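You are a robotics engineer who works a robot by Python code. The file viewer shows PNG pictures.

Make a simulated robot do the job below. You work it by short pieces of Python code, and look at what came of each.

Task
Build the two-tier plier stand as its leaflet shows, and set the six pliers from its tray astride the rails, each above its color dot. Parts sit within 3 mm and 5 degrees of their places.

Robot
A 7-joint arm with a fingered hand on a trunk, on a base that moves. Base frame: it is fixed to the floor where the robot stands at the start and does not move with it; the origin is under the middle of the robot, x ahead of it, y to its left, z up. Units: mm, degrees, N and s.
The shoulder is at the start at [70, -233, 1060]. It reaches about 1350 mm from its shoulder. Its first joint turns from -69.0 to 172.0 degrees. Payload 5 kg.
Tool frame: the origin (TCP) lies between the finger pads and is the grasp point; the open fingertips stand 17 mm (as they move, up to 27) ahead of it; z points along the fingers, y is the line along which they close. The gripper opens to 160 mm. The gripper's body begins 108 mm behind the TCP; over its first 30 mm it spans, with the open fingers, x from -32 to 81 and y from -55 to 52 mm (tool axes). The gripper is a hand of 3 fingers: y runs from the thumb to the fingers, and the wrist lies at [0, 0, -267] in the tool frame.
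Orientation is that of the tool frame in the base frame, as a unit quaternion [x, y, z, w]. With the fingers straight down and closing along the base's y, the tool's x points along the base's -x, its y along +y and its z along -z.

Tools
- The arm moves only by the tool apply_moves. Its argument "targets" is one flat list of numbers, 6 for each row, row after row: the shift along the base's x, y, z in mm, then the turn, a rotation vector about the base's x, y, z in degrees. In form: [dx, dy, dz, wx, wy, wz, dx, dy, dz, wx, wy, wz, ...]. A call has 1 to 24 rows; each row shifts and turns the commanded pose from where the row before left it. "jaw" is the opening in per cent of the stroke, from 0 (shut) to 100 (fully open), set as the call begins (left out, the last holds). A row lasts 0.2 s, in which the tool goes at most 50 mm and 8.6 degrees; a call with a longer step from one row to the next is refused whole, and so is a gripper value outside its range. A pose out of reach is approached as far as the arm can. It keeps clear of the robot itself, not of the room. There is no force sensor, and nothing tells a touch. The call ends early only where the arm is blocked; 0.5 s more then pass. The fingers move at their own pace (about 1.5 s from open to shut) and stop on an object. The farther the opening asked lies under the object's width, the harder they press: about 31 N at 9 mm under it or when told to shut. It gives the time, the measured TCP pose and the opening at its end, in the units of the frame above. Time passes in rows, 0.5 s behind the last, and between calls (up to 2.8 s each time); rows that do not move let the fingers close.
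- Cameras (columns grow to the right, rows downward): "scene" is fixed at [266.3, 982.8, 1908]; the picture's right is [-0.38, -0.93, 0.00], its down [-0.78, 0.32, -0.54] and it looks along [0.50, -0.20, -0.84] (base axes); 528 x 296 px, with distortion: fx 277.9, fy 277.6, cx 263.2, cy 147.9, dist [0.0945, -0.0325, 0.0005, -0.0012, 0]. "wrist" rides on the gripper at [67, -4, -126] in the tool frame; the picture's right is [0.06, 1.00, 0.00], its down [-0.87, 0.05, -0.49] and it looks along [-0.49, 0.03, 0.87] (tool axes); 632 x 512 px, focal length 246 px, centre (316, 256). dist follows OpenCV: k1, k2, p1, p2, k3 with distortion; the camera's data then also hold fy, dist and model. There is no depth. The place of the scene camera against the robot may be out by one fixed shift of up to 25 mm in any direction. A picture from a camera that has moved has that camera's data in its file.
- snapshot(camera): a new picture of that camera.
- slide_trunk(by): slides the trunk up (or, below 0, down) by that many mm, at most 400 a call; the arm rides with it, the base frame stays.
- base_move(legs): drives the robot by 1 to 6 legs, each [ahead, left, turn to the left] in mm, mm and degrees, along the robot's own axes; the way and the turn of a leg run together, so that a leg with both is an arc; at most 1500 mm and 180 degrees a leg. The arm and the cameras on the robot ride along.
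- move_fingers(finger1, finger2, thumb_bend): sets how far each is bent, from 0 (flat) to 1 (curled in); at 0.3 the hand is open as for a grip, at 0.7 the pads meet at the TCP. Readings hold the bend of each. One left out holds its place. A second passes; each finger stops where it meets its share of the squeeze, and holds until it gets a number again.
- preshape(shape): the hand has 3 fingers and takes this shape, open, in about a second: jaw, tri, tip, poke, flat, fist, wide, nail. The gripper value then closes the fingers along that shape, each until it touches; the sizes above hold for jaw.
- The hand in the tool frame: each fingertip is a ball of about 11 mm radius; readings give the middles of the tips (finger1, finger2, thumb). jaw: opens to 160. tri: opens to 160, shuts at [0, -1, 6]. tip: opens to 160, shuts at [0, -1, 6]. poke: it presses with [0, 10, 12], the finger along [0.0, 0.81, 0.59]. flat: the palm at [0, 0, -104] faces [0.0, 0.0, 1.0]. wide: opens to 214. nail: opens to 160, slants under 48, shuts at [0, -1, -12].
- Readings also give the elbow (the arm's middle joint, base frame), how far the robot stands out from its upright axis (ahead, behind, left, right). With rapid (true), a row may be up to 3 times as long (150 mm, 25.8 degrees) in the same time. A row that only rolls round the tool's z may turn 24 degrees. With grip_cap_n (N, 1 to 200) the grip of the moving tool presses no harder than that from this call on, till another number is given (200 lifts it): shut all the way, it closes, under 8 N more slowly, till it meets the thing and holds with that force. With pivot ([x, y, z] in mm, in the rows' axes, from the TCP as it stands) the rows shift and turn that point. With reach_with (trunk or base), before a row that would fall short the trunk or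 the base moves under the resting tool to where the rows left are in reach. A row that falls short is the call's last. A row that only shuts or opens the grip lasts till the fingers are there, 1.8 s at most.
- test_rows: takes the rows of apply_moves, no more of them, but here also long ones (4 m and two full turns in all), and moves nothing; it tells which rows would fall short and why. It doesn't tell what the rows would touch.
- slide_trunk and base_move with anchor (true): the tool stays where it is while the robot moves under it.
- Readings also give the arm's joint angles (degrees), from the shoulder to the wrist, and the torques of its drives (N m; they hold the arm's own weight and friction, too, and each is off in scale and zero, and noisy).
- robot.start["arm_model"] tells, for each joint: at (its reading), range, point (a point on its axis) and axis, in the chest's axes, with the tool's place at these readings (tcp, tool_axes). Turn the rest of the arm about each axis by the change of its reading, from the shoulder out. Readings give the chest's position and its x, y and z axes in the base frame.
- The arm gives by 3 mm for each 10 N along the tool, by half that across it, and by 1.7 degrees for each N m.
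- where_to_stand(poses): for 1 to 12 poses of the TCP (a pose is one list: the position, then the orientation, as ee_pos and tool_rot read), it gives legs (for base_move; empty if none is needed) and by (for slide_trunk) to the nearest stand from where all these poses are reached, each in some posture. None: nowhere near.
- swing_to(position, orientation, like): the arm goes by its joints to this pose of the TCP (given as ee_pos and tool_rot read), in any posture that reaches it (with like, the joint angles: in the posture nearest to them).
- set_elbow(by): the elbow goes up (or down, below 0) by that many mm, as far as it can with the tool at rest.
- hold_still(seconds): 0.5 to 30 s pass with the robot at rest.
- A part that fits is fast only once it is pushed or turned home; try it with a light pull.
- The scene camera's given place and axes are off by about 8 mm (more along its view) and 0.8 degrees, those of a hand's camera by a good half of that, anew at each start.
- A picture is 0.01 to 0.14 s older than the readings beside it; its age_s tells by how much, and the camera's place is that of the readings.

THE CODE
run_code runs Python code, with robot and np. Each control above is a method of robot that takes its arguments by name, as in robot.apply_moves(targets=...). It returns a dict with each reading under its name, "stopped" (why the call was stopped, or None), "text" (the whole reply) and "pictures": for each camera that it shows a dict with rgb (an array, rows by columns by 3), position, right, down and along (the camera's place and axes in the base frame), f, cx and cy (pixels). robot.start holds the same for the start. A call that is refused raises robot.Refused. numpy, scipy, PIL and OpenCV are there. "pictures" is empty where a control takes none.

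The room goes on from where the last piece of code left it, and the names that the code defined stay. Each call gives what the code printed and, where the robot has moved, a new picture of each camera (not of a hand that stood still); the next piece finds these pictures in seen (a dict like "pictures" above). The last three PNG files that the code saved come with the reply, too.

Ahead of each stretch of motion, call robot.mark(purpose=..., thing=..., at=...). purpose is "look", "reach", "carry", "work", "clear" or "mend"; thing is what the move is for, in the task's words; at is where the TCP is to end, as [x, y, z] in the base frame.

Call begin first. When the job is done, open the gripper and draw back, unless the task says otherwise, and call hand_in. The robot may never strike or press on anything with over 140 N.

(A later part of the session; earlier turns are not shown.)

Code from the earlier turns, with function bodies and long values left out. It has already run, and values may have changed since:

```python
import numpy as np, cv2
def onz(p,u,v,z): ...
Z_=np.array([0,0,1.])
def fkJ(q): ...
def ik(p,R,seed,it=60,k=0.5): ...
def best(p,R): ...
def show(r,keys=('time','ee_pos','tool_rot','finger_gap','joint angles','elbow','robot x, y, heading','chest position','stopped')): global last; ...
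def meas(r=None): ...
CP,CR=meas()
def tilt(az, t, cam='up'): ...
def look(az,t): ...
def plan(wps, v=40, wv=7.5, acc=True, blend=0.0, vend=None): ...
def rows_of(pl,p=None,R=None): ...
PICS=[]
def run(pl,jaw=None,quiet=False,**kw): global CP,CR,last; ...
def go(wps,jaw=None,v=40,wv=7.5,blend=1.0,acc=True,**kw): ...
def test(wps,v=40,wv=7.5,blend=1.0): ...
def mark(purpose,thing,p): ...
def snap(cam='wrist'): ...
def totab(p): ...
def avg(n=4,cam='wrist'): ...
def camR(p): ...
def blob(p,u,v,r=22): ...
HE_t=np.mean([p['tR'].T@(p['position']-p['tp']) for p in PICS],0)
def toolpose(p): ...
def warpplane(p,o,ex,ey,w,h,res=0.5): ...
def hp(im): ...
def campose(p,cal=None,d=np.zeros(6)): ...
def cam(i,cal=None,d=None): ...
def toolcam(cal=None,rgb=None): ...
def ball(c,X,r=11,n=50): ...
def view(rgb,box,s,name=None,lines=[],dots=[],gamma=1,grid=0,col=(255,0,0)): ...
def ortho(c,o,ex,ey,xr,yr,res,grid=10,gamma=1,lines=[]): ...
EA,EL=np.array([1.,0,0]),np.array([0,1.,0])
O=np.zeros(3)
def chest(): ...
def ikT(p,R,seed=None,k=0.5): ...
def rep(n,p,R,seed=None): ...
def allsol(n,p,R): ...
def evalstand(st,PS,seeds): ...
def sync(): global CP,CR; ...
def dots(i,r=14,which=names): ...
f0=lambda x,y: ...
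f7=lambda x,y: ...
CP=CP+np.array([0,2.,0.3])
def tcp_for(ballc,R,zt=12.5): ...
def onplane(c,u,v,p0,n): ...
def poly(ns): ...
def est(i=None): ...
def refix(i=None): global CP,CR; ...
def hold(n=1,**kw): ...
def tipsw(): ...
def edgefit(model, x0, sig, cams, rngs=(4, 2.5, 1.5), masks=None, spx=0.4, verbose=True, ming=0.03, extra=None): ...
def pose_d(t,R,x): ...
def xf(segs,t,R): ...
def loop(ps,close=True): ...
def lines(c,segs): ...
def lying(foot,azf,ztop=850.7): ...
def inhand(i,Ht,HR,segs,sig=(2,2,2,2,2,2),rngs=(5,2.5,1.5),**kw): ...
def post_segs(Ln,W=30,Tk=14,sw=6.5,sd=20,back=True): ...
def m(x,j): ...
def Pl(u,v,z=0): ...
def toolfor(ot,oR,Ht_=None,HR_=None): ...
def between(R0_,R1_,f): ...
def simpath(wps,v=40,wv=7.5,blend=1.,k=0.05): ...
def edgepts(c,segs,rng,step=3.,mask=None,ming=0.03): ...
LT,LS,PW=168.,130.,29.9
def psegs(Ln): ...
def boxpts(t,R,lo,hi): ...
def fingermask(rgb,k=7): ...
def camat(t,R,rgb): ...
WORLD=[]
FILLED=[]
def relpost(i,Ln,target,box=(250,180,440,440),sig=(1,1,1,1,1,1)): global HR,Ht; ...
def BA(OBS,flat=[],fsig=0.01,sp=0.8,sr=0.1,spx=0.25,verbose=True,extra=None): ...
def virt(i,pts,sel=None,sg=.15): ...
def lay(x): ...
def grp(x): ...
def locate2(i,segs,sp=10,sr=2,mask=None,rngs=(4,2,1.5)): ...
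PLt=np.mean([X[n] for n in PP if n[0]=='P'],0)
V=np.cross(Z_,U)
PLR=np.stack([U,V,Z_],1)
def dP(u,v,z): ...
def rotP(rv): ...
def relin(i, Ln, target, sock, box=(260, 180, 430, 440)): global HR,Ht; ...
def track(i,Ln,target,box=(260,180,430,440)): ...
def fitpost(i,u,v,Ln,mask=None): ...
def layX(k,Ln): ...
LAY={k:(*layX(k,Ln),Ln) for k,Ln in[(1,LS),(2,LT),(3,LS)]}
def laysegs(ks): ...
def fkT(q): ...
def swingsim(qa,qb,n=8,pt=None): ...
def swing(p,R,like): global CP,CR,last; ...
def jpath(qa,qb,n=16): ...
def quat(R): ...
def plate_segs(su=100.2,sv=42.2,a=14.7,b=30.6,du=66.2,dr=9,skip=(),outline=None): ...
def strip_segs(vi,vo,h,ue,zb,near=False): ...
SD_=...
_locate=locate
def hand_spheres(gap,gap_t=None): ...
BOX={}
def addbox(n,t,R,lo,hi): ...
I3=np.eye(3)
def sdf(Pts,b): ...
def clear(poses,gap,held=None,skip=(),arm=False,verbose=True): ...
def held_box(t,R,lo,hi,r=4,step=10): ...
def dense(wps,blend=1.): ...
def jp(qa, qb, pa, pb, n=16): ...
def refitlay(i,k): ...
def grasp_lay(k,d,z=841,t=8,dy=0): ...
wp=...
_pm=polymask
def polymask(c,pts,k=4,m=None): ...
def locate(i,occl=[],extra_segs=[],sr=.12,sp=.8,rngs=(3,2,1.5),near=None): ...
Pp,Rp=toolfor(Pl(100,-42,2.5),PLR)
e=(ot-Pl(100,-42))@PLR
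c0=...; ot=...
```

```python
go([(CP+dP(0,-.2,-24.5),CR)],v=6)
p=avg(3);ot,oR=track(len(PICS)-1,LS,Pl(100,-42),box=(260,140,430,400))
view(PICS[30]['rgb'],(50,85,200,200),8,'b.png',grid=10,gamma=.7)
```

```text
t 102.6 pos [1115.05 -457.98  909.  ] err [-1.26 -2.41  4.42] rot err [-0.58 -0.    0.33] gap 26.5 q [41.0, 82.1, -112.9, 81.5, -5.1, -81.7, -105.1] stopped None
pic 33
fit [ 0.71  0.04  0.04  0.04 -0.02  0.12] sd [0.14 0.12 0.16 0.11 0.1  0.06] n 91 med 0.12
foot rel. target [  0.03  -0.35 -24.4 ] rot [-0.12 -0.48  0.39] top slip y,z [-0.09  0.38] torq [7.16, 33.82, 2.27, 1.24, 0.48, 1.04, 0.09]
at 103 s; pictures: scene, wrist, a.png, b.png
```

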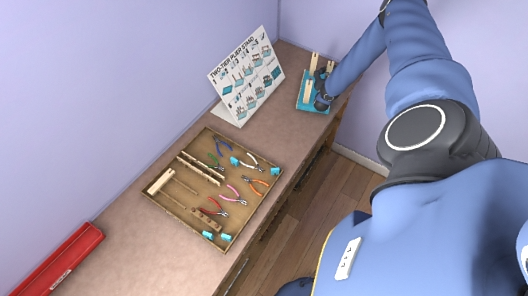

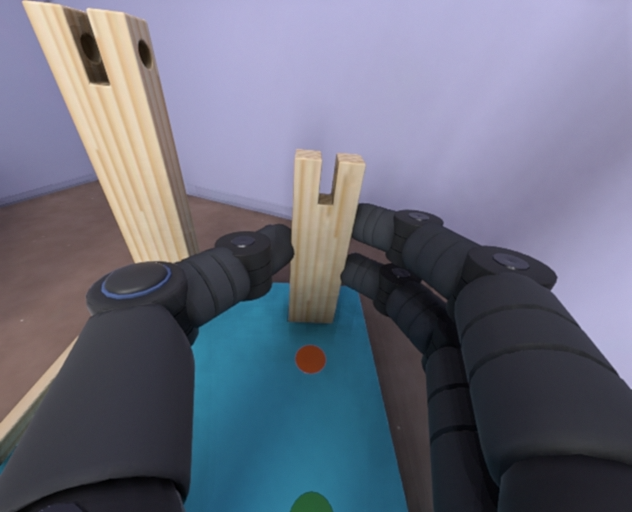

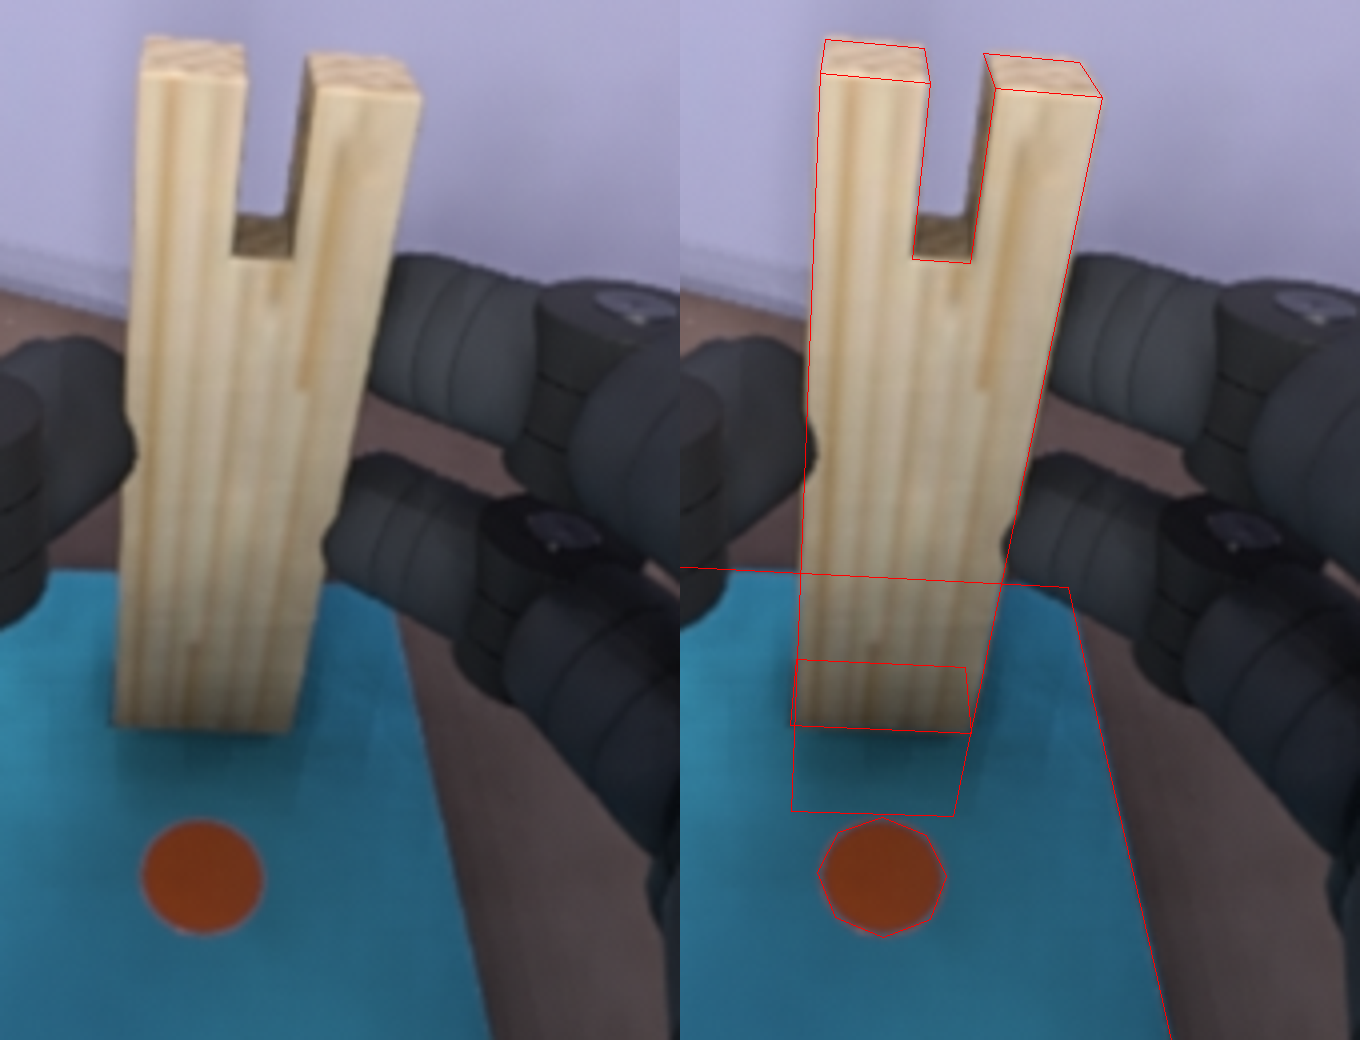

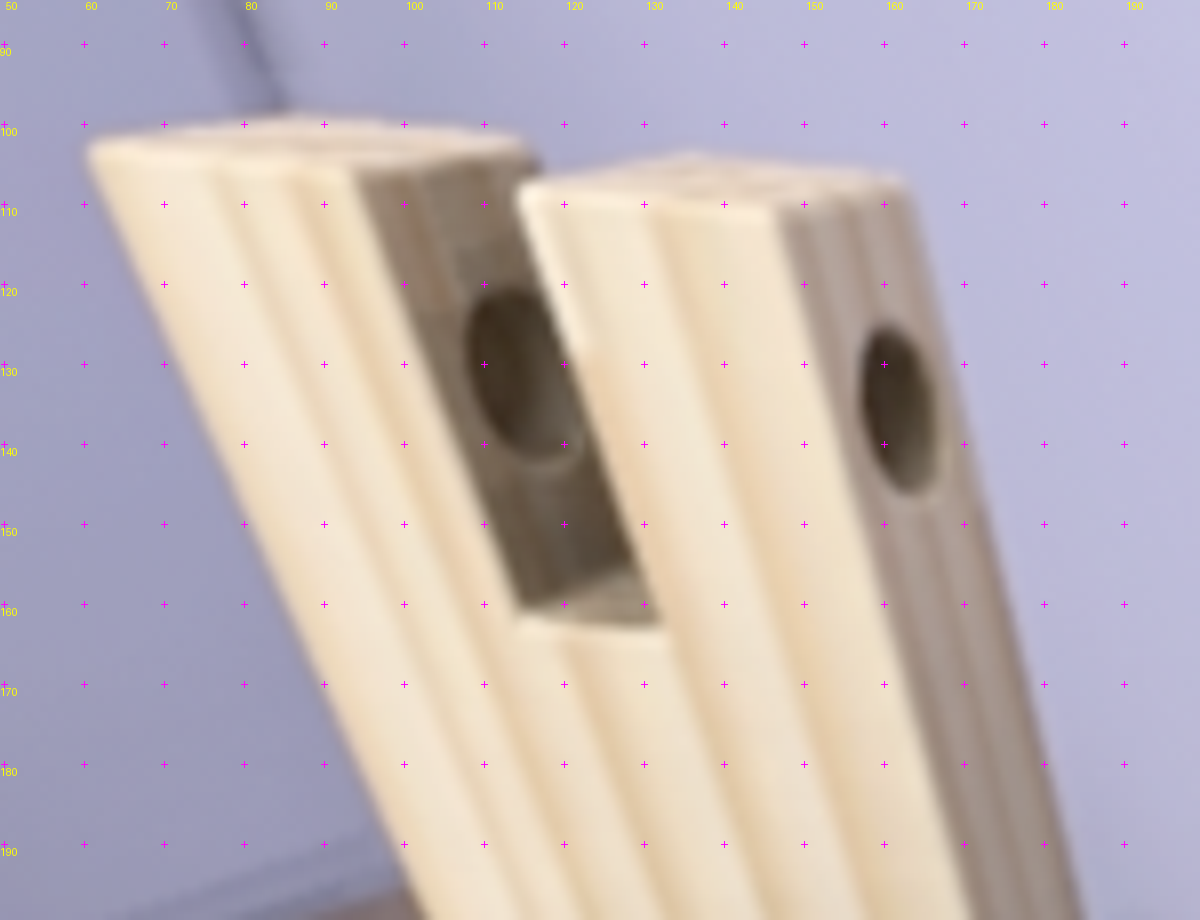

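```python
def circ(c0,e1,e2,r,n=10):
    k=r/np.cos(np.pi/n)*(1-.3*(np.pi/n)**2*0);return loop([np.array(c0,float)+k*.995*(np.array(e1)*np.cos(t)+np.array(e2)*np.sin(t)) for t in np.arange(n)*2*np.pi/n])
def m(x,j):
    s_=post_segs(LT,PW,14,x[6],20,False)[1:]+[((7,-PW/2,30),(7,-PW/2,LT))]+circ((0,-PW/2,LT-x[7]),(1,0,0),(0,0,1),x[8])
    return xf(s_,*pose_d(Pl(100,42,-24),PLR,x))
ids=(29,30,33)
x=edgefit(m,[0]*6+[6.9,10,3.6],[.4,.4,1,1.5,1.5,1,.5,1,.5],[cam(i) for i in ids],masks=[fingermask(PICS[i]['rgb'],9)|(np.arange(512)[:,None]<200) for i in ids],rngs=(6,3,1.5))
t,R=pose_d(Pl(100,42,-24),PLR,x);print('top',(t+R[:,2]*LT-PLt)@PLR)
view(PICS[33]['rgb'],(10,0,200,130),6,'b.png',lines=lines(cam(33),m(x,0)),gamma=.7)
FILLED.append((1,-1));WORLD.append(boxpts(Pl(100,-42),PLR,(-7,-15,0),(7,15,106)));addbox('fR',Pl(100,-42),PLR,(-7,-15,0),(7,15,106))
mark('clear','the first short post',CP-CR[:,2]*45)
run([(CP+[0,0,2.5],CR)]*3,jaw=27);sync()
Pg,Rg=grasp_lay(3,53,841)
wp=[(CP-CR[:,2]*42,CR),([1040,-360,975],between(Rg,CR,.62)),([1010,-150,1005],between(Rg,CR,.22)),([1330,320,950],between(Rg,CR,.02)),(Pg-Rg[:,2]*32-EA*3,Rg)]
o=clear(dense(wp),43);test(wp)
```

```text
fit [ 0.64  0.58  0.22 -0.41  0.48  0.11  7.24 10.1   4.11] sd [0.24 0.16 0.02 0.06 0.1  0.08 0.04 0.07 0.05] n 731 med 0.42
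top [102.03  43.78 144.21]
t 103.8 pos [1114.7  -455.67  906.9 ] err [-1.61 -0.1  -0.18] rot err [-0.17  0.12  0.14] gap 43.7 q [41.0, 82.3, -112.7, 82.0, -5.3, -81.7, -105.2] stopped None
clear 117 {'table': (36.6, 116, [15.0, 32.0, 6.0]), 'backwall': (12.4, 116, [0.0, -65.0, -59.0]), 'plate': (33.1, 0, [-15.0, 32.0, 6.0]), 'tray': (18.1, 116, [15.0, 32.0, 6.0]), 'bR': (23.4, 0, [0.0, -39.0, -9.0]), 'bL': (6.7, 3, [20.0, -42.0, -152.0]), 'fR': (6.7, 0, [15.0, 32.0, 6.0])}
31 every row is in reach
fingertips at the last pose, as now bent (base frame): [[900.0, 1154.0, 870.0], [884.0, 1178.0, 874.0], [946.0, 1202.0, 873.0]]
at 104 s; pictures: scene, wrist, b.png
```

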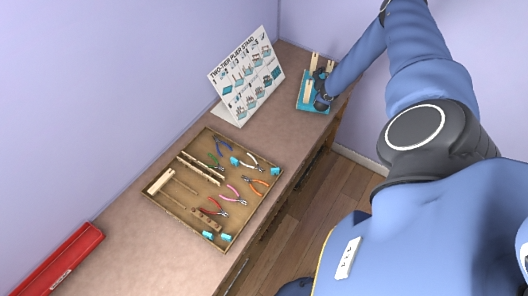

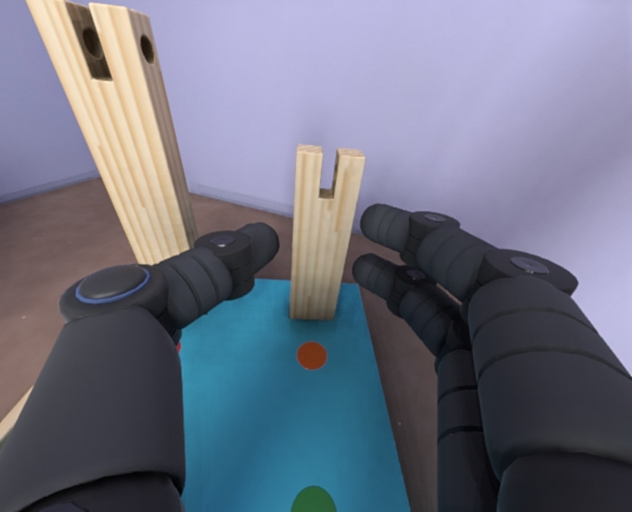

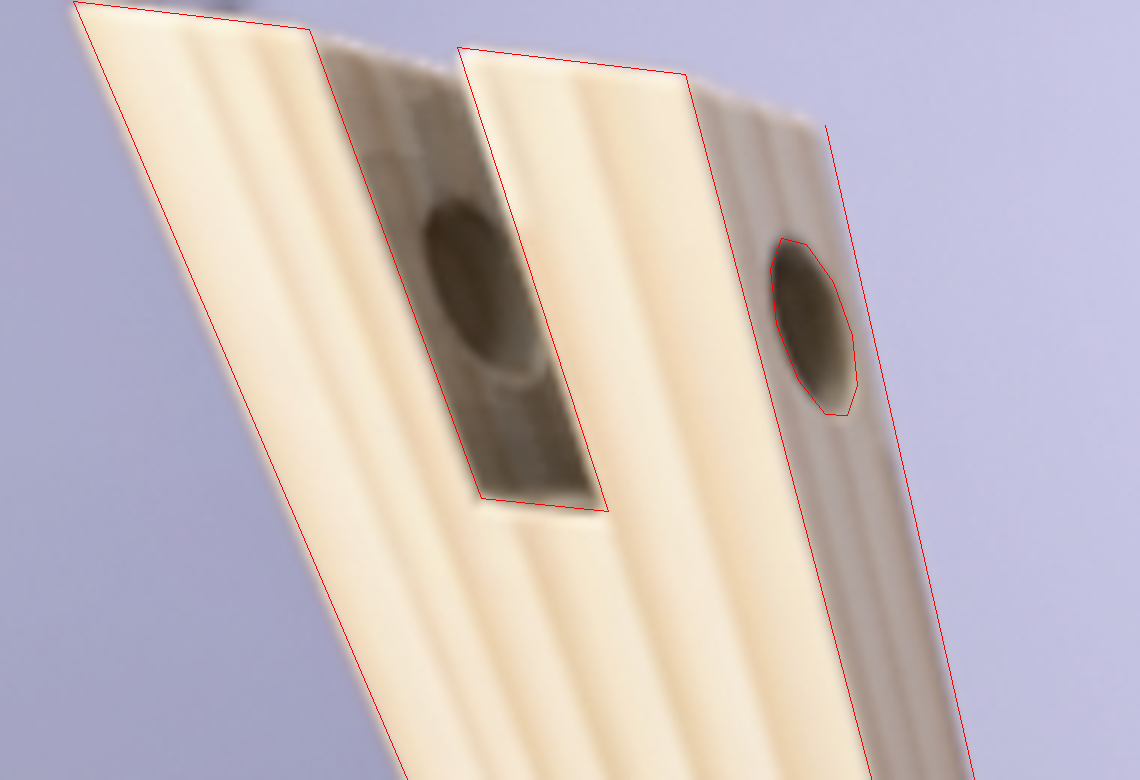

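```python
print('table back edge',onz(cam(21),120+50/3.5,790/3.5,822.5),onz(cam(20),40+100/3.5,790/3.5,822.5),onz(cam(0),320,362,822.5))
wp=[(CP-CR[:,2]*26,CR),(CP-CR[:,2]*48-V*22+Z_*10,between(Rg,CR,.95)),([1030,-360,975],between(Rg,CR,.62)),([1010,-150,1005],between(Rg,CR,.22)),([1330,320,950],between(Rg,CR,.02)),(Pg-Rg[:,2]*32-EA*4,Rg)]
o=clear(dense(wp,.5),43)
assert o['bL'][0]>8 and o['fR'][0]>4
pl=plan(wp,44,7.5,True,.5)
run(pl[:4]);mark('reach','the second short post',Pg);run(pl[4:],jaw=24)
p=avg(3);i=len(PICS)-1;locate2(i,laysegs([3]),.8,.1);refitlay(i,3)
view(p['rgb'],(140,80,460,400),4,'a.png',lines=lines(cam(i),laysegs([3])+[((1467.5,400,841),(1467.5,545,841))]),gamma=.8);print(last['fingertips'])
```

```text
table back edge [1539.3   424.71  822.5 ] [1538.5   394.27  822.5 ] [1537.41  423.18  822.5 ]
clear 117 {'table': (36.6, 116, [15.0, 32.0, 6.0]), 'backwall': (13.4, 116, [0.0, -65.0, -59.0]), 'plate': (33.1, 0, [-15.0, 32.0, 6.0]), 'tray': (18.1, 116, [15.0, 32.0, 6.0]), 'bR': (23.4, 0, [0.0, -39.0, -9.0]), 'bL': (11.3, 2, [-20.0, -42.0, -152.0]), 'fR': (6.8, 0, [15.0, 32.0, 6.0])}
t 105.3 pos [1054.   -388.52  945.7 ] err [-1.76  1.35 -2.11] rot err [-0.01 -0.14  0.06] gap 43.8 q [38.5, 95.1, -100.0, 101.5, -30.0, -70.9, -87.4] stopped None
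t 111.3 pos [1415.31  437.26  881.7 ] err [-2.01 -2.41 -3.45] rot err [-0.08  0.14 -0.27] gap 37.2 q [63.0, 43.5, -80.4, 82.5, -71.8, -12.9, -42.2] stopped None
t 112.1 pos [1426.44  449.87  876.5 ] err [-0.33 -2.75 -1.64] rot err [-0.26  0.12 -0.24] gap 37.2 q [63.3, 41.6, -80.5, 79.9, -71.6, -12.8, -42.9] stopped None
pic 34
fit [-0.34  1.21  0.2  -0.04  0.02 -0.03] sd [0.06 0.07 0.16 0.08 0.1  0.03] n 162 med 0.11
fit [-0.01 -0.01  0.01 -0.  ] sd [0.13 0.06 0.06 0.04] n 162 med 0.11
foot [1431.72  534.83  840.41] top [1430.21  404.84  840.41] az 89.3337533448294
[[15.2, 28.7, 5.4], [-14.8, 29.7, 7.1], [0.4, -31.1, 4.3]]
at 112 s; pictures: scene, wrist, a.png
```

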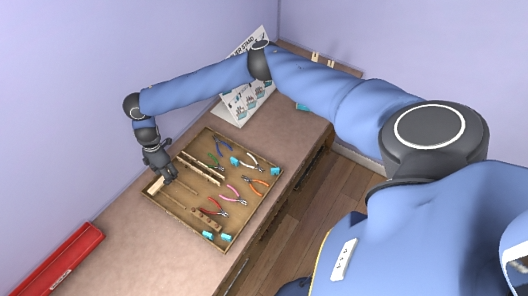

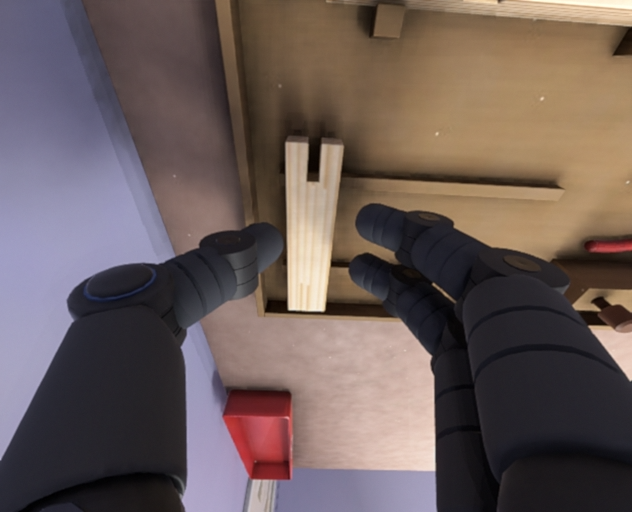

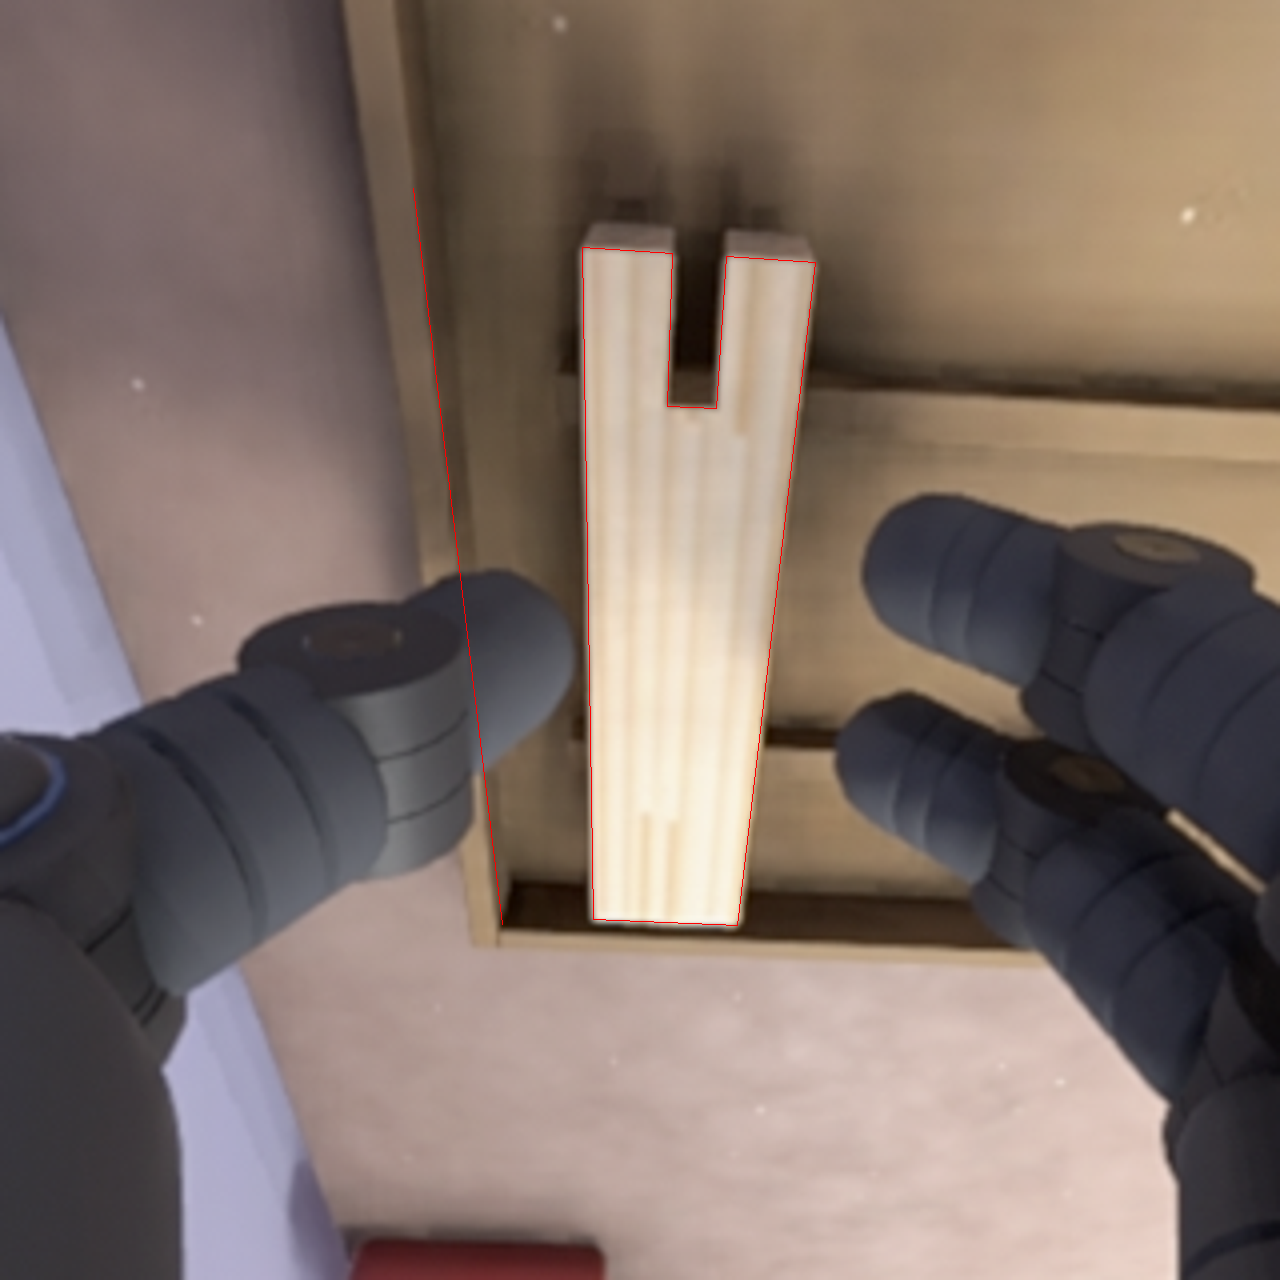

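```python
BOX.pop('backwall');addbox('backwall',O,I3,(1538,-900,0),(1600,1500,2500))
refix()
Pg,Rg=grasp_lay(3,54,840.6,dy=4.7);print(Pg)
go([(Pg+Z_*6,Rg),(Pg+Z_*3-EA*2.5,Rg),(Pg-EA*3,Rg)],v=9,blend=.2);print(tipsw())
run([(CP-EA*1,CR)]*2,jaw=10);print(last['fingertips'])
tt,RT=meas();Ht,HR=RT.T@(LAY[3][0]-EA*7-tt),RT.T@LAY[3][1]
mark('carry','the second short post',Pl(-100,-42,55))
go([(CP+[-4,-3,55],CR)],v=25)
p=avg(3);i=len(PICS)-1
Ht,HR=inhand(i,Ht,HR,psegs(LS),rngs=(7,3,1.5));Ht,HR=inhand(i,Ht,HR,psegs(LS),sig=(1,1,1,1,1,1))
view(p['rgb'],(240,120,400,360),5,'a.png',lines=lines(toolcam(),xf(psegs(LS),Ht,HR)))
```

```text
refix [-0.77 -1.57 -1.68] [-0.24  0.08 -0.23]
[1426.13  458.12  846.05]
t 113.7 pos [1424.27  461.33  847.  ] err [1.13 3.21 0.95] rot err [ 0.11 -0.09 -0.15] gap 37.0 q [61.6, 40.3, -81.0, 77.9, -69.1, -13.6, -44.3] stopped None
[[1395.38  447.46  839.47]
 [1394.8   477.41  842.01]
 [1454.68  461.36  842.37]]
t 114.6 pos [1423.43  461.18  846.9 ] err [1.3  3.06 0.85] rot err [ 0.11 -0.09 -0.15] gap 29.7 q [61.5, 40.4, -81.0, 78.2, -69.0, -13.7, -44.1] stopped None
[[14.6, 24.3, 5.0], [-14.5, 22.4, 5.7], [-0.3, -23.3, 2.4]]
t 115.9 pos [1420.61  456.56  902.1 ] err [2.48 1.44 1.05] rot err [ 0.06 -0.24 -0.16] gap 28.2 q [64.0, 42.5, -79.4, 83.1, -73.3, -13.2, -40.6] stopped None
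pic 35
fit [-1.32  2.42 -1.21  1.99  0.7   1.83] sd [0.1  0.07 0.06 0.03 0.09 0.41] n 194 med 0.16
 in hand [-73.4   -2.65  15.69] [-133.34    0.17 -117.12]
fit [-0.01  0.01  0.    0.   -0.    0.1 ] sd [0.1  0.07 0.05 0.03 0.09 0.39] n 194 med 0.16
 in hand [-73.39  -2.67  15.68] [-133.29    0.28 -117.07]
at 116 s; pictures: scene, wrist, a.png
```

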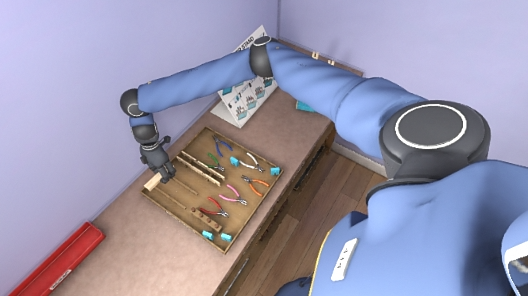

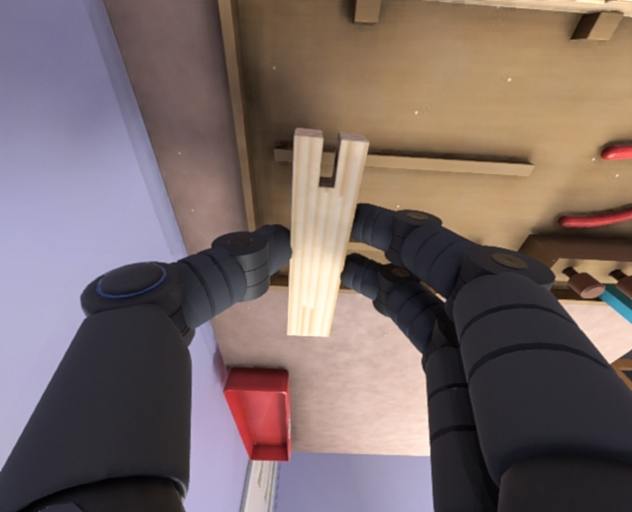

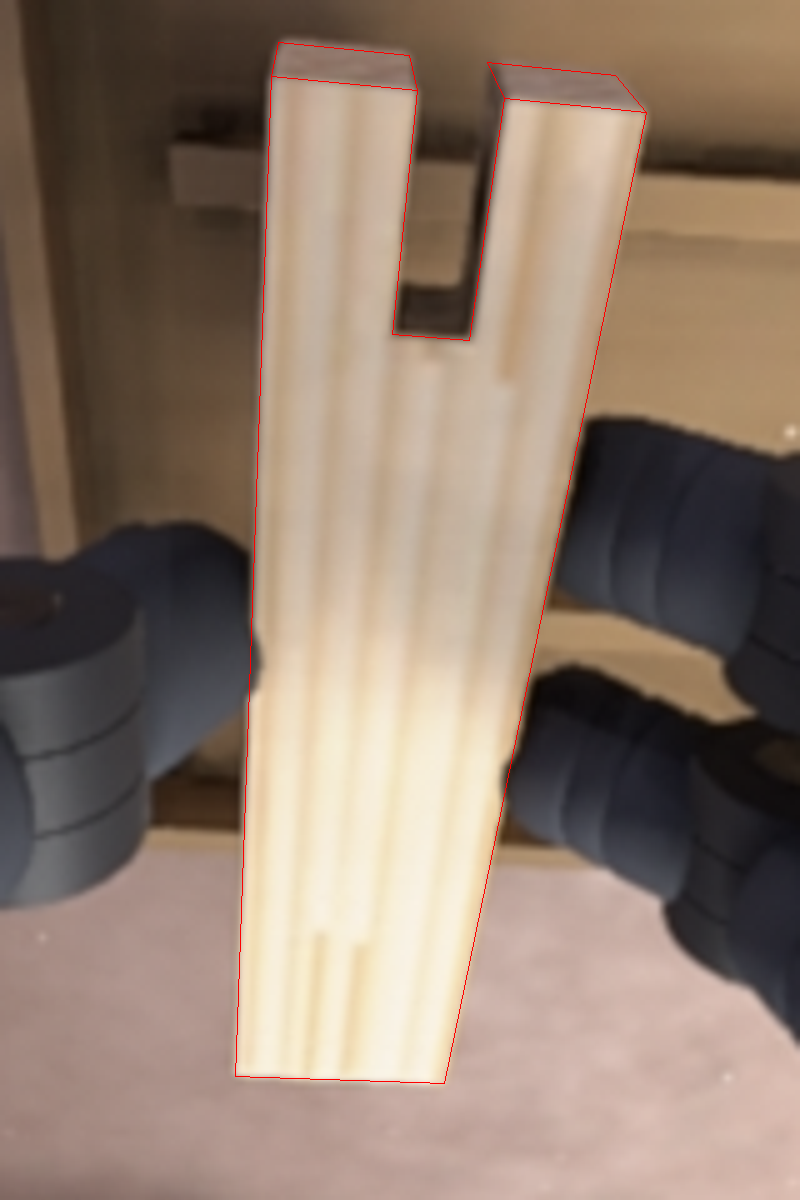

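```python
Pp,Rp=toolfor(Pl(-100,-42,14),PLR);print(Pp)
hb=held_box(Ht,HR,(-7,-15,0),(7,15,LS))
cands=[]
for dv,dz,pa in [(0,110,(1050,-80,1090)),(-50,30,(980,-110,1020)),(-70,20,(950,-120,1000)),(-40,40,(950,-130,1020)),(-30,30,(930,-150,1000))]:
    w1=[([1300,300,975],between(CR,Rp,.03)),(np.array(pa,float),between(CR,Rp,.15))]
    qa=simpath(w1)[-1,:7];Pq=Pp+V*dv+Z_*dz
    qb,e,_=ikT(Pq,Rp,[45,88,-105,110,5,-105,-123],k=0)
    wp=w1+jp(qa,qb,w1[-1][0],Pq)+[(Pp+Z_*4,Rp)]
    print(dv,dz,qa.round(),qb.round());clear(dense(wp,.5),28,hb);test(wp+[(Pp-Z_*38,Rp)],blend=.5);cands.append(wp)
```

```text
[1048.56 -269.97  938.34]
0 110 [ 66. 109. -85. 125. -72. -10. -63.] [  44.   95. -107.  117.   -9. -104. -110.]
clear 120 {'plate': (18.0, 119, 'held'), 'bL': (-0.1, 102, 'held')}
34 every row is in reach
fingertips at the last pose, as now bent (base frame): [[1010.0, 353.0, 917.0], [1006.0, 354.0, 888.0], [1035.0, 392.0, 901.0]]
-50 30 [ 57. 113. -93. 125. -55. -14. -70.] [  38.   89. -111.  110.   -8. -103. -101.]
clear 118 {'plate': (18.0, 117, 'held'), 'bL': (21.7, 117, [0.0, -40.0, -22.0])}
33 every row is in reach
fingertips at the last pose, as now bent (base frame): [[1009.0, 353.0, 917.0], [1006.0, 354.0, 888.0], [1034.0, 392.0, 901.0]]
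-70 20 [ 54. 115. -97. 125. -49. -15. -73.] [  37.   89. -112.  110.   -9. -103.  -98.]
clear 121 {'table': (39.5, 101, 'held'), 'plate': (12.7, 102, 'held'), 'bL': (21.7, 120, [0.0, -40.0, -22.0])}
34 every row is in reach
fingertips at the last pose, as now bent (base frame): [[1009.0, 353.0, 917.0], [1006.0, 354.0, 888.0], [1034.0, 392.0, 901.0]]
-40 40 [ 56. 117. -95. 125. -52. -13. -74.] [  39.   90. -111.  111.   -8. -103. -103.]
clear 121 {'plate': (18.0, 120, 'held'), 'bL': (21.7, 120, [0.0, -40.0, -22.0])}
34 every row is in reach
fingertips at the last pose, as now bent (base frame): [[1009.0, 352.0, 917.0], [1006.0, 354.0, 887.0], [1034.0, 392.0, 901.0]]
-30 30 [ 54. 117. -98. 123. -46. -13. -77.] [  39.   88. -111.  110.   -6. -103. -104.]
clear 122 {'plate': (18.0, 121, 'held'), 'bL': (21.7, 121, [0.0, -40.0, -22.0])}
34 every row is in reach
fingertips at the last pose, as now bent (base frame): [[1009.0, 353.0, 917.0], [1006.0, 355.0, 888.0], [1035.0, 392.0, 901.0]]
at 116 s; pictures: scene, wrist
```

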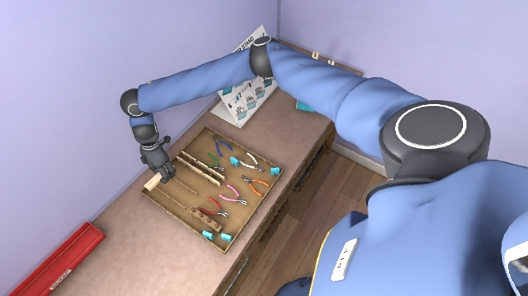

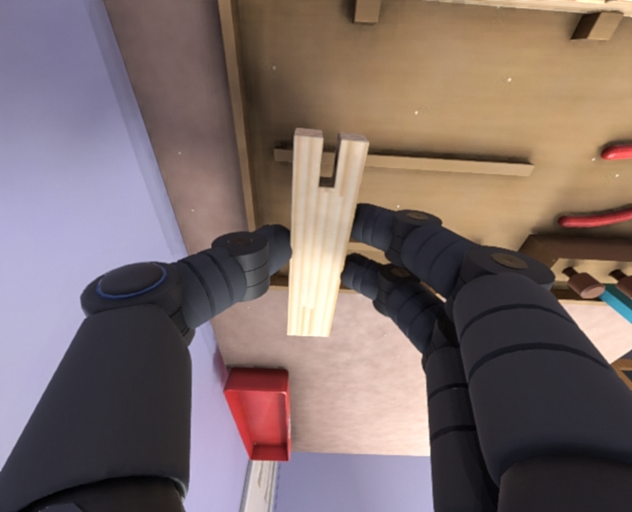

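```python
wp=cands[3]
go(wp,v=42,wv=6.5,blend=.5)
p=avg(3);ot,oR=relpost(len(PICS)-1,LS,Pl(-100,-42),box=(170,110,450,420),sig=(.5,.5,.5,.4,.4,.5))
```

```text
t 121.2 pos [1029.09 -227.38  962.1 ] err [-1.27  0.19  1.1 ] rot err [ 0.3  -0.1  -0.05] gap 28.1 q [50.7, 105.7, -102.6, 119.7, -34.6, -50.8, -85.4] stopped None
t 123.5 pos [1050.83 -268.25  944.8 ] err [2.27 1.72 2.46] rot err [0.23 0.17 0.04] gap 27.6 q [45.9, 84.8, -117.9, 107.0, 2.0, -103.3, -112.0] stopped None
pic 36
fit [ 0.81 -0.06  0.15 -0.54 -0.11 -0.3 ] sd [0.1  0.07 0.05 0.03 0.08 0.34] n 191 med 0.14
 in hand [-73.15  -2.63  16.47] [-133.86    0.49 -117.33]
fit [ 0.28 -1.74 -0.39 -0.07 -0.02  0.02] sd [0.18 0.15 0.27 0.08 0.08 0.04] n 121 med 0.09
foot rel. target [ 0.53  2.16 20.23] rot [-0.6   0.08 -0.24]
at 124 s; pictures: scene, wrist, a.png
```

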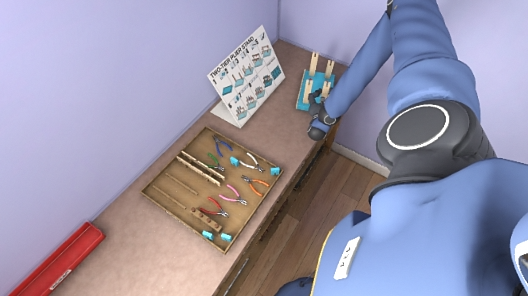

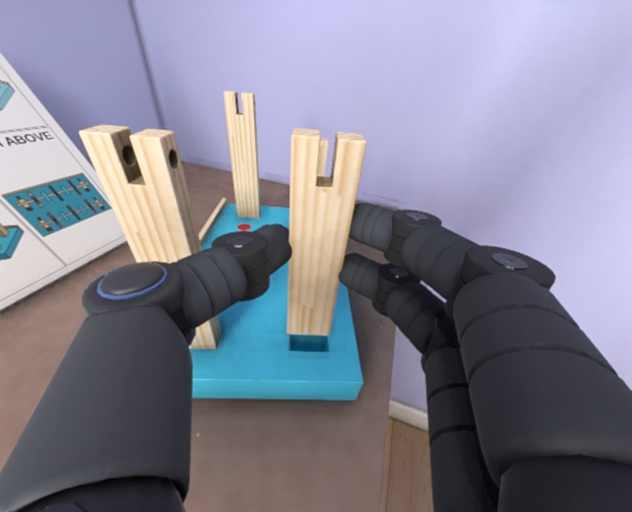

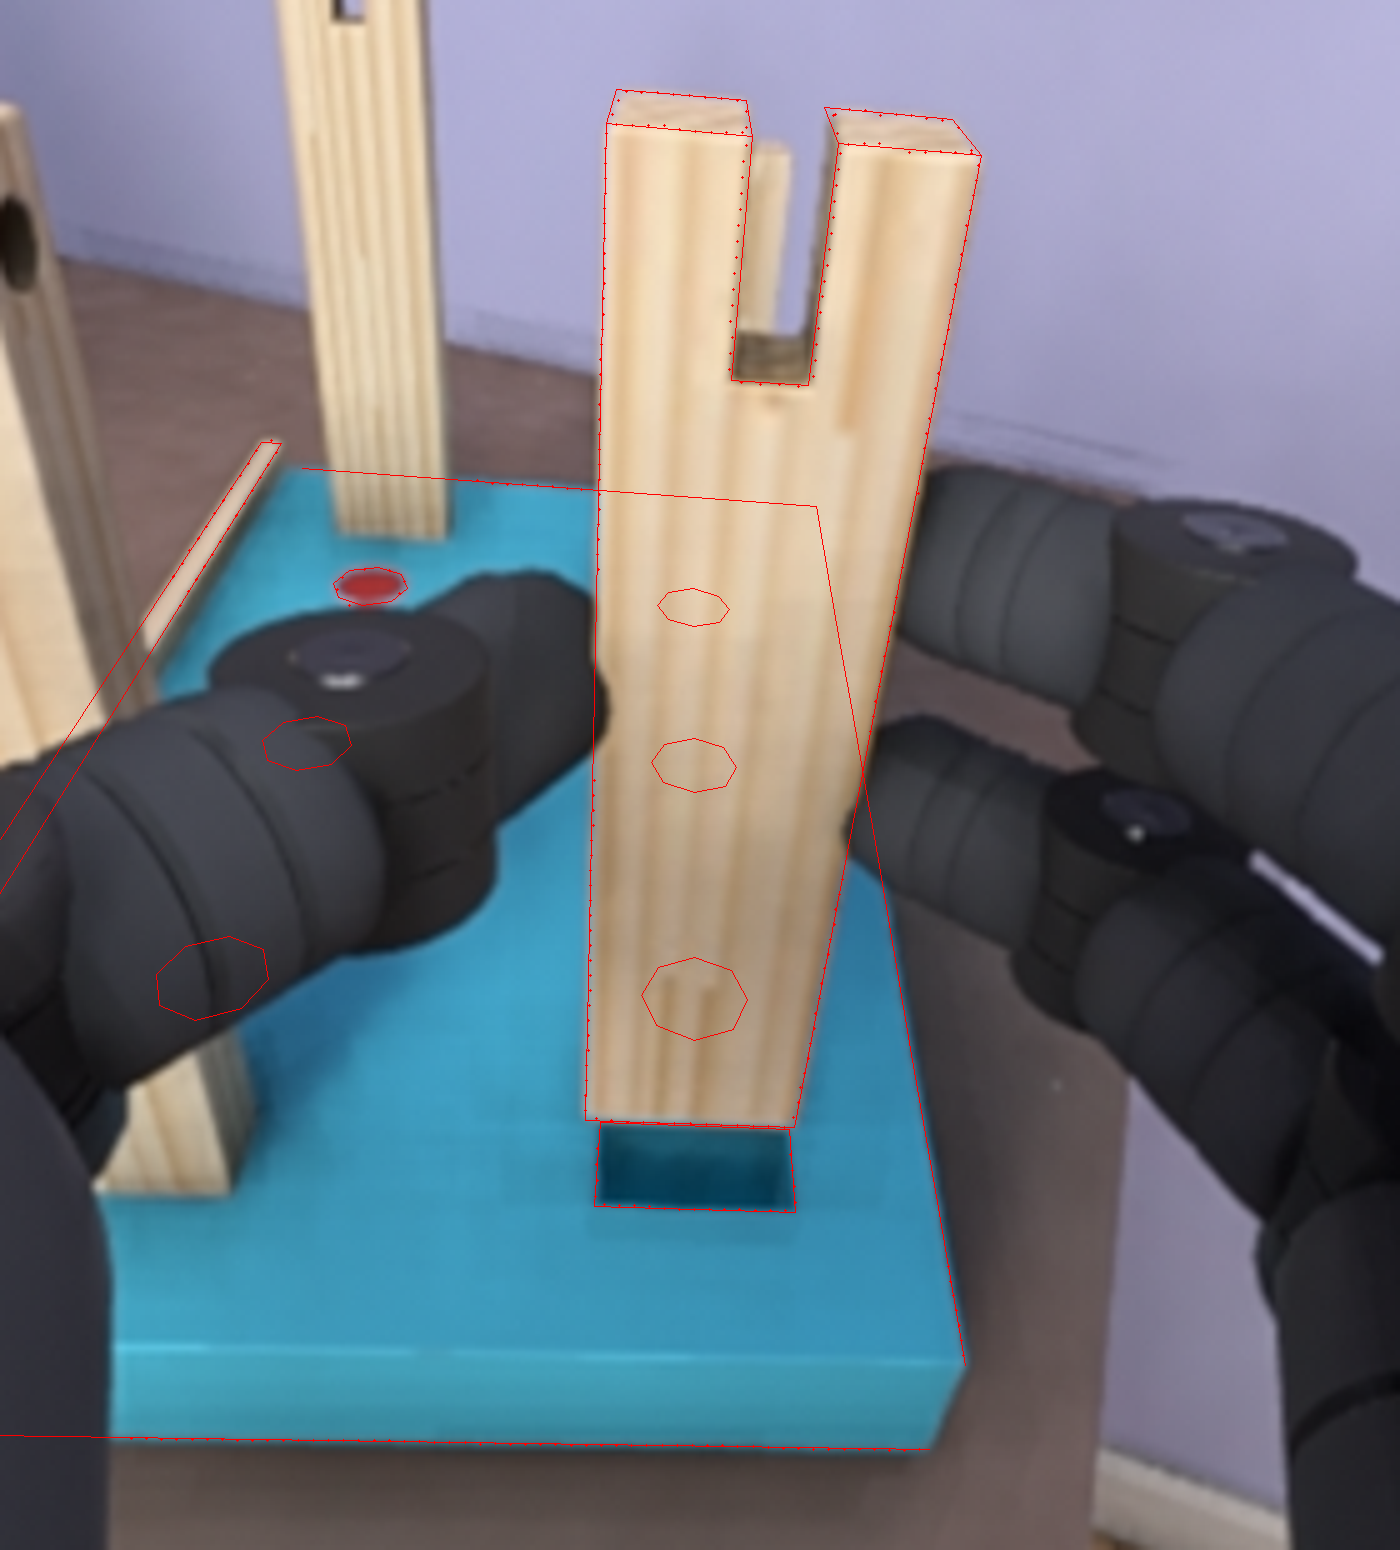

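```python
refix()
Pp,Rp=toolfor(Pl(-100,-42,2.5),PLR)
go([(Pp,Rp)],v=7)
p=avg(4);ot,oR=relpost(len(PICS)-1,LS,Pl(-100,-42),box=(230,290,400,420),sig=(.2,.2,.2,.1,.1,.2))
e=(ot-Pl(-100,-42))@PLR
if abs(e[0])>.5 or abs(e[1])>.5:
    c0=CP.copy();dz=min(0,1.5-e[2]);run([(c0+dP(-e[0],-e[1],dz/2),CR),(c0+dP(-e[0],-e[1],dz),CR)])
    p=avg(4);ot,oR=relpost(len(PICS)-1,LS,Pl(-100,-42),box=(230,290,400,420),sig=(.1,.1,.1,.05,.05,.1))
```

```text
refix [2.14 0.79 2.1 ] [0.17 0.12 0.05]
t 124.8 pos [1048.13 -268.82  925.9 ] err [ 0.44  0.75 -0.8 ] rot err [ 0.17  0.2  -0.11] gap 27.6 q [44.1, 83.1, -117.7, 105.0, 4.2, -102.8, -112.0] stopped None
pic 37
fit [ 0.25  0.02  0.01  0.01 -0.1  -0.12] sd [0.09 0.06 0.04 0.03 0.06 0.18] n 188 med 0.15
 in hand [-73.1   -2.66  16.71] [-134.02    0.34 -117.26]
fit [ 0.55 -0.35  0.54  0.07 -0.05  0.04] sd [0.21 0.16 0.34 0.08 0.1  0.05] n 103 med 0.07
foot rel. target [-0.22  1.16  1.66] rot [-0.02  0.19 -0.18]
t 125.7 pos [1048.31 -268.21  924.5 ] err [ 1.64  1.96 -2.04] rot err [ 0.29  0.19 -0.21] gap 27.6 q [44.1, 83.2, -117.9, 105.2, 3.9, -102.7, -111.5] stopped None
pic 38
fit [ 0.04 -0.   -0.01 -0.   -0.02 -0.02] sd [0.07 0.04 0.04 0.02 0.04 0.1 ] n 188 med 0.16
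 in hand [-73.1   -2.66  16.75] [-134.05    0.32 -117.25]
fit [-0.52 -1.04  0.37  0.03  0.04  0.07] sd [0.21 0.16 0.34 0.08 0.1  0.05] n 103 med 0.07
foot rel. target [-0.16 -0.76  1.72] rot [-0.03  0.26 -0.19]
at 126 s; pictures: scene, wrist, a.png
```

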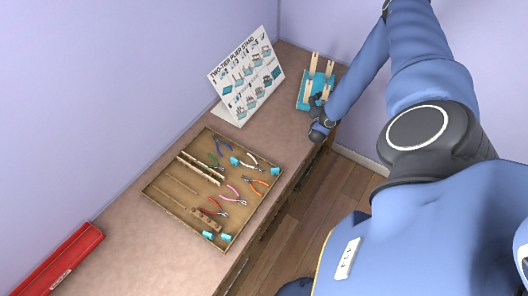

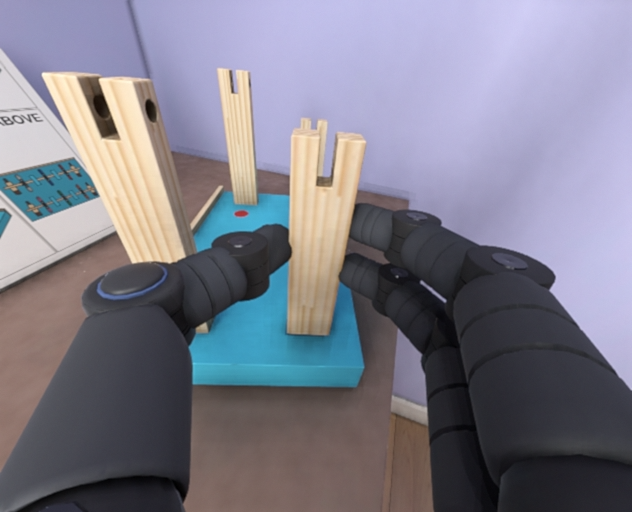

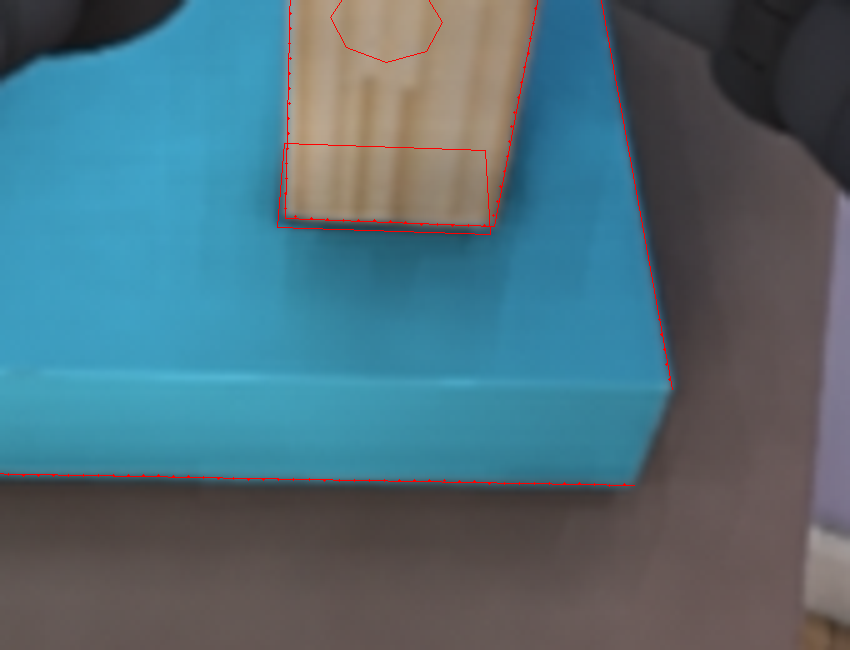

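```python
c0=CP.copy();run([(c0+dP(.15,.65,z),CR) for z in(-.3,-1.5,-3.2,-5)])
p=avg(3);ot,oR=track(len(PICS)-1,LS,Pl(-100,-42),box=(260,110,430,400))
e=(ot-Pl(-100,-42))@PLR
if e[2]<-1.5 and last['joint torques'][5]<-1.2:
    go([(CP+dP(0,0,-25.5-e[2]),CR)],v=6)
    p=avg(3);ot,oR=track(len(PICS)-1,LS,Pl(-100,-42),box=(260,110,430,400))
```

```text
t 126.7 pos [1048.02 -268.98  921.3 ] err [ 0.68  1.11 -0.24] rot err [-0.09  0.   -0.11] gap 27.6 q [43.6, 82.5, -117.8, 104.4, 4.4, -103.1, -111.4] stopped None
pic 39
fit [-0.37  0.13  0.71  0.08 -0.04  0.04] sd [0.2  0.16 0.34 0.08 0.1  0.05] n 103 med 0.07
foot rel. target [ 0.07 -0.05 -2.65] rot [ 0.04 -0.2  -0.17] top slip y,z [-0.19 -0.04] torq [10.45, 34.75, 5.7, 4.18, 1.02, -1.99, 0.15]
t 128.4 pos [1048.4  -269.13  900.8 ] err [1.07 0.96 2.11] rot err [-0.28 -0.15 -0.09] gap 27.7 q [43.8, 80.1, -120.6, 101.8, 9.7, -102.6, -114.1] stopped None
pic 40
fit [-0.85 -0.6  -0.3   0.04  0.06  0.06] sd [0.14 0.13 0.16 0.05 0.08 0.04] n 121 med 0.08
foot rel. target [  0.4   -0.08 -24.15] rot [-0.02 -0.35 -0.15] top slip y,z [0.12 0.29] torq [8.24, 30.98, 3.91, 3.88, 1.02, 0.07, 0.22]
at 128 s; pictures: scene, wrist, a.png
```

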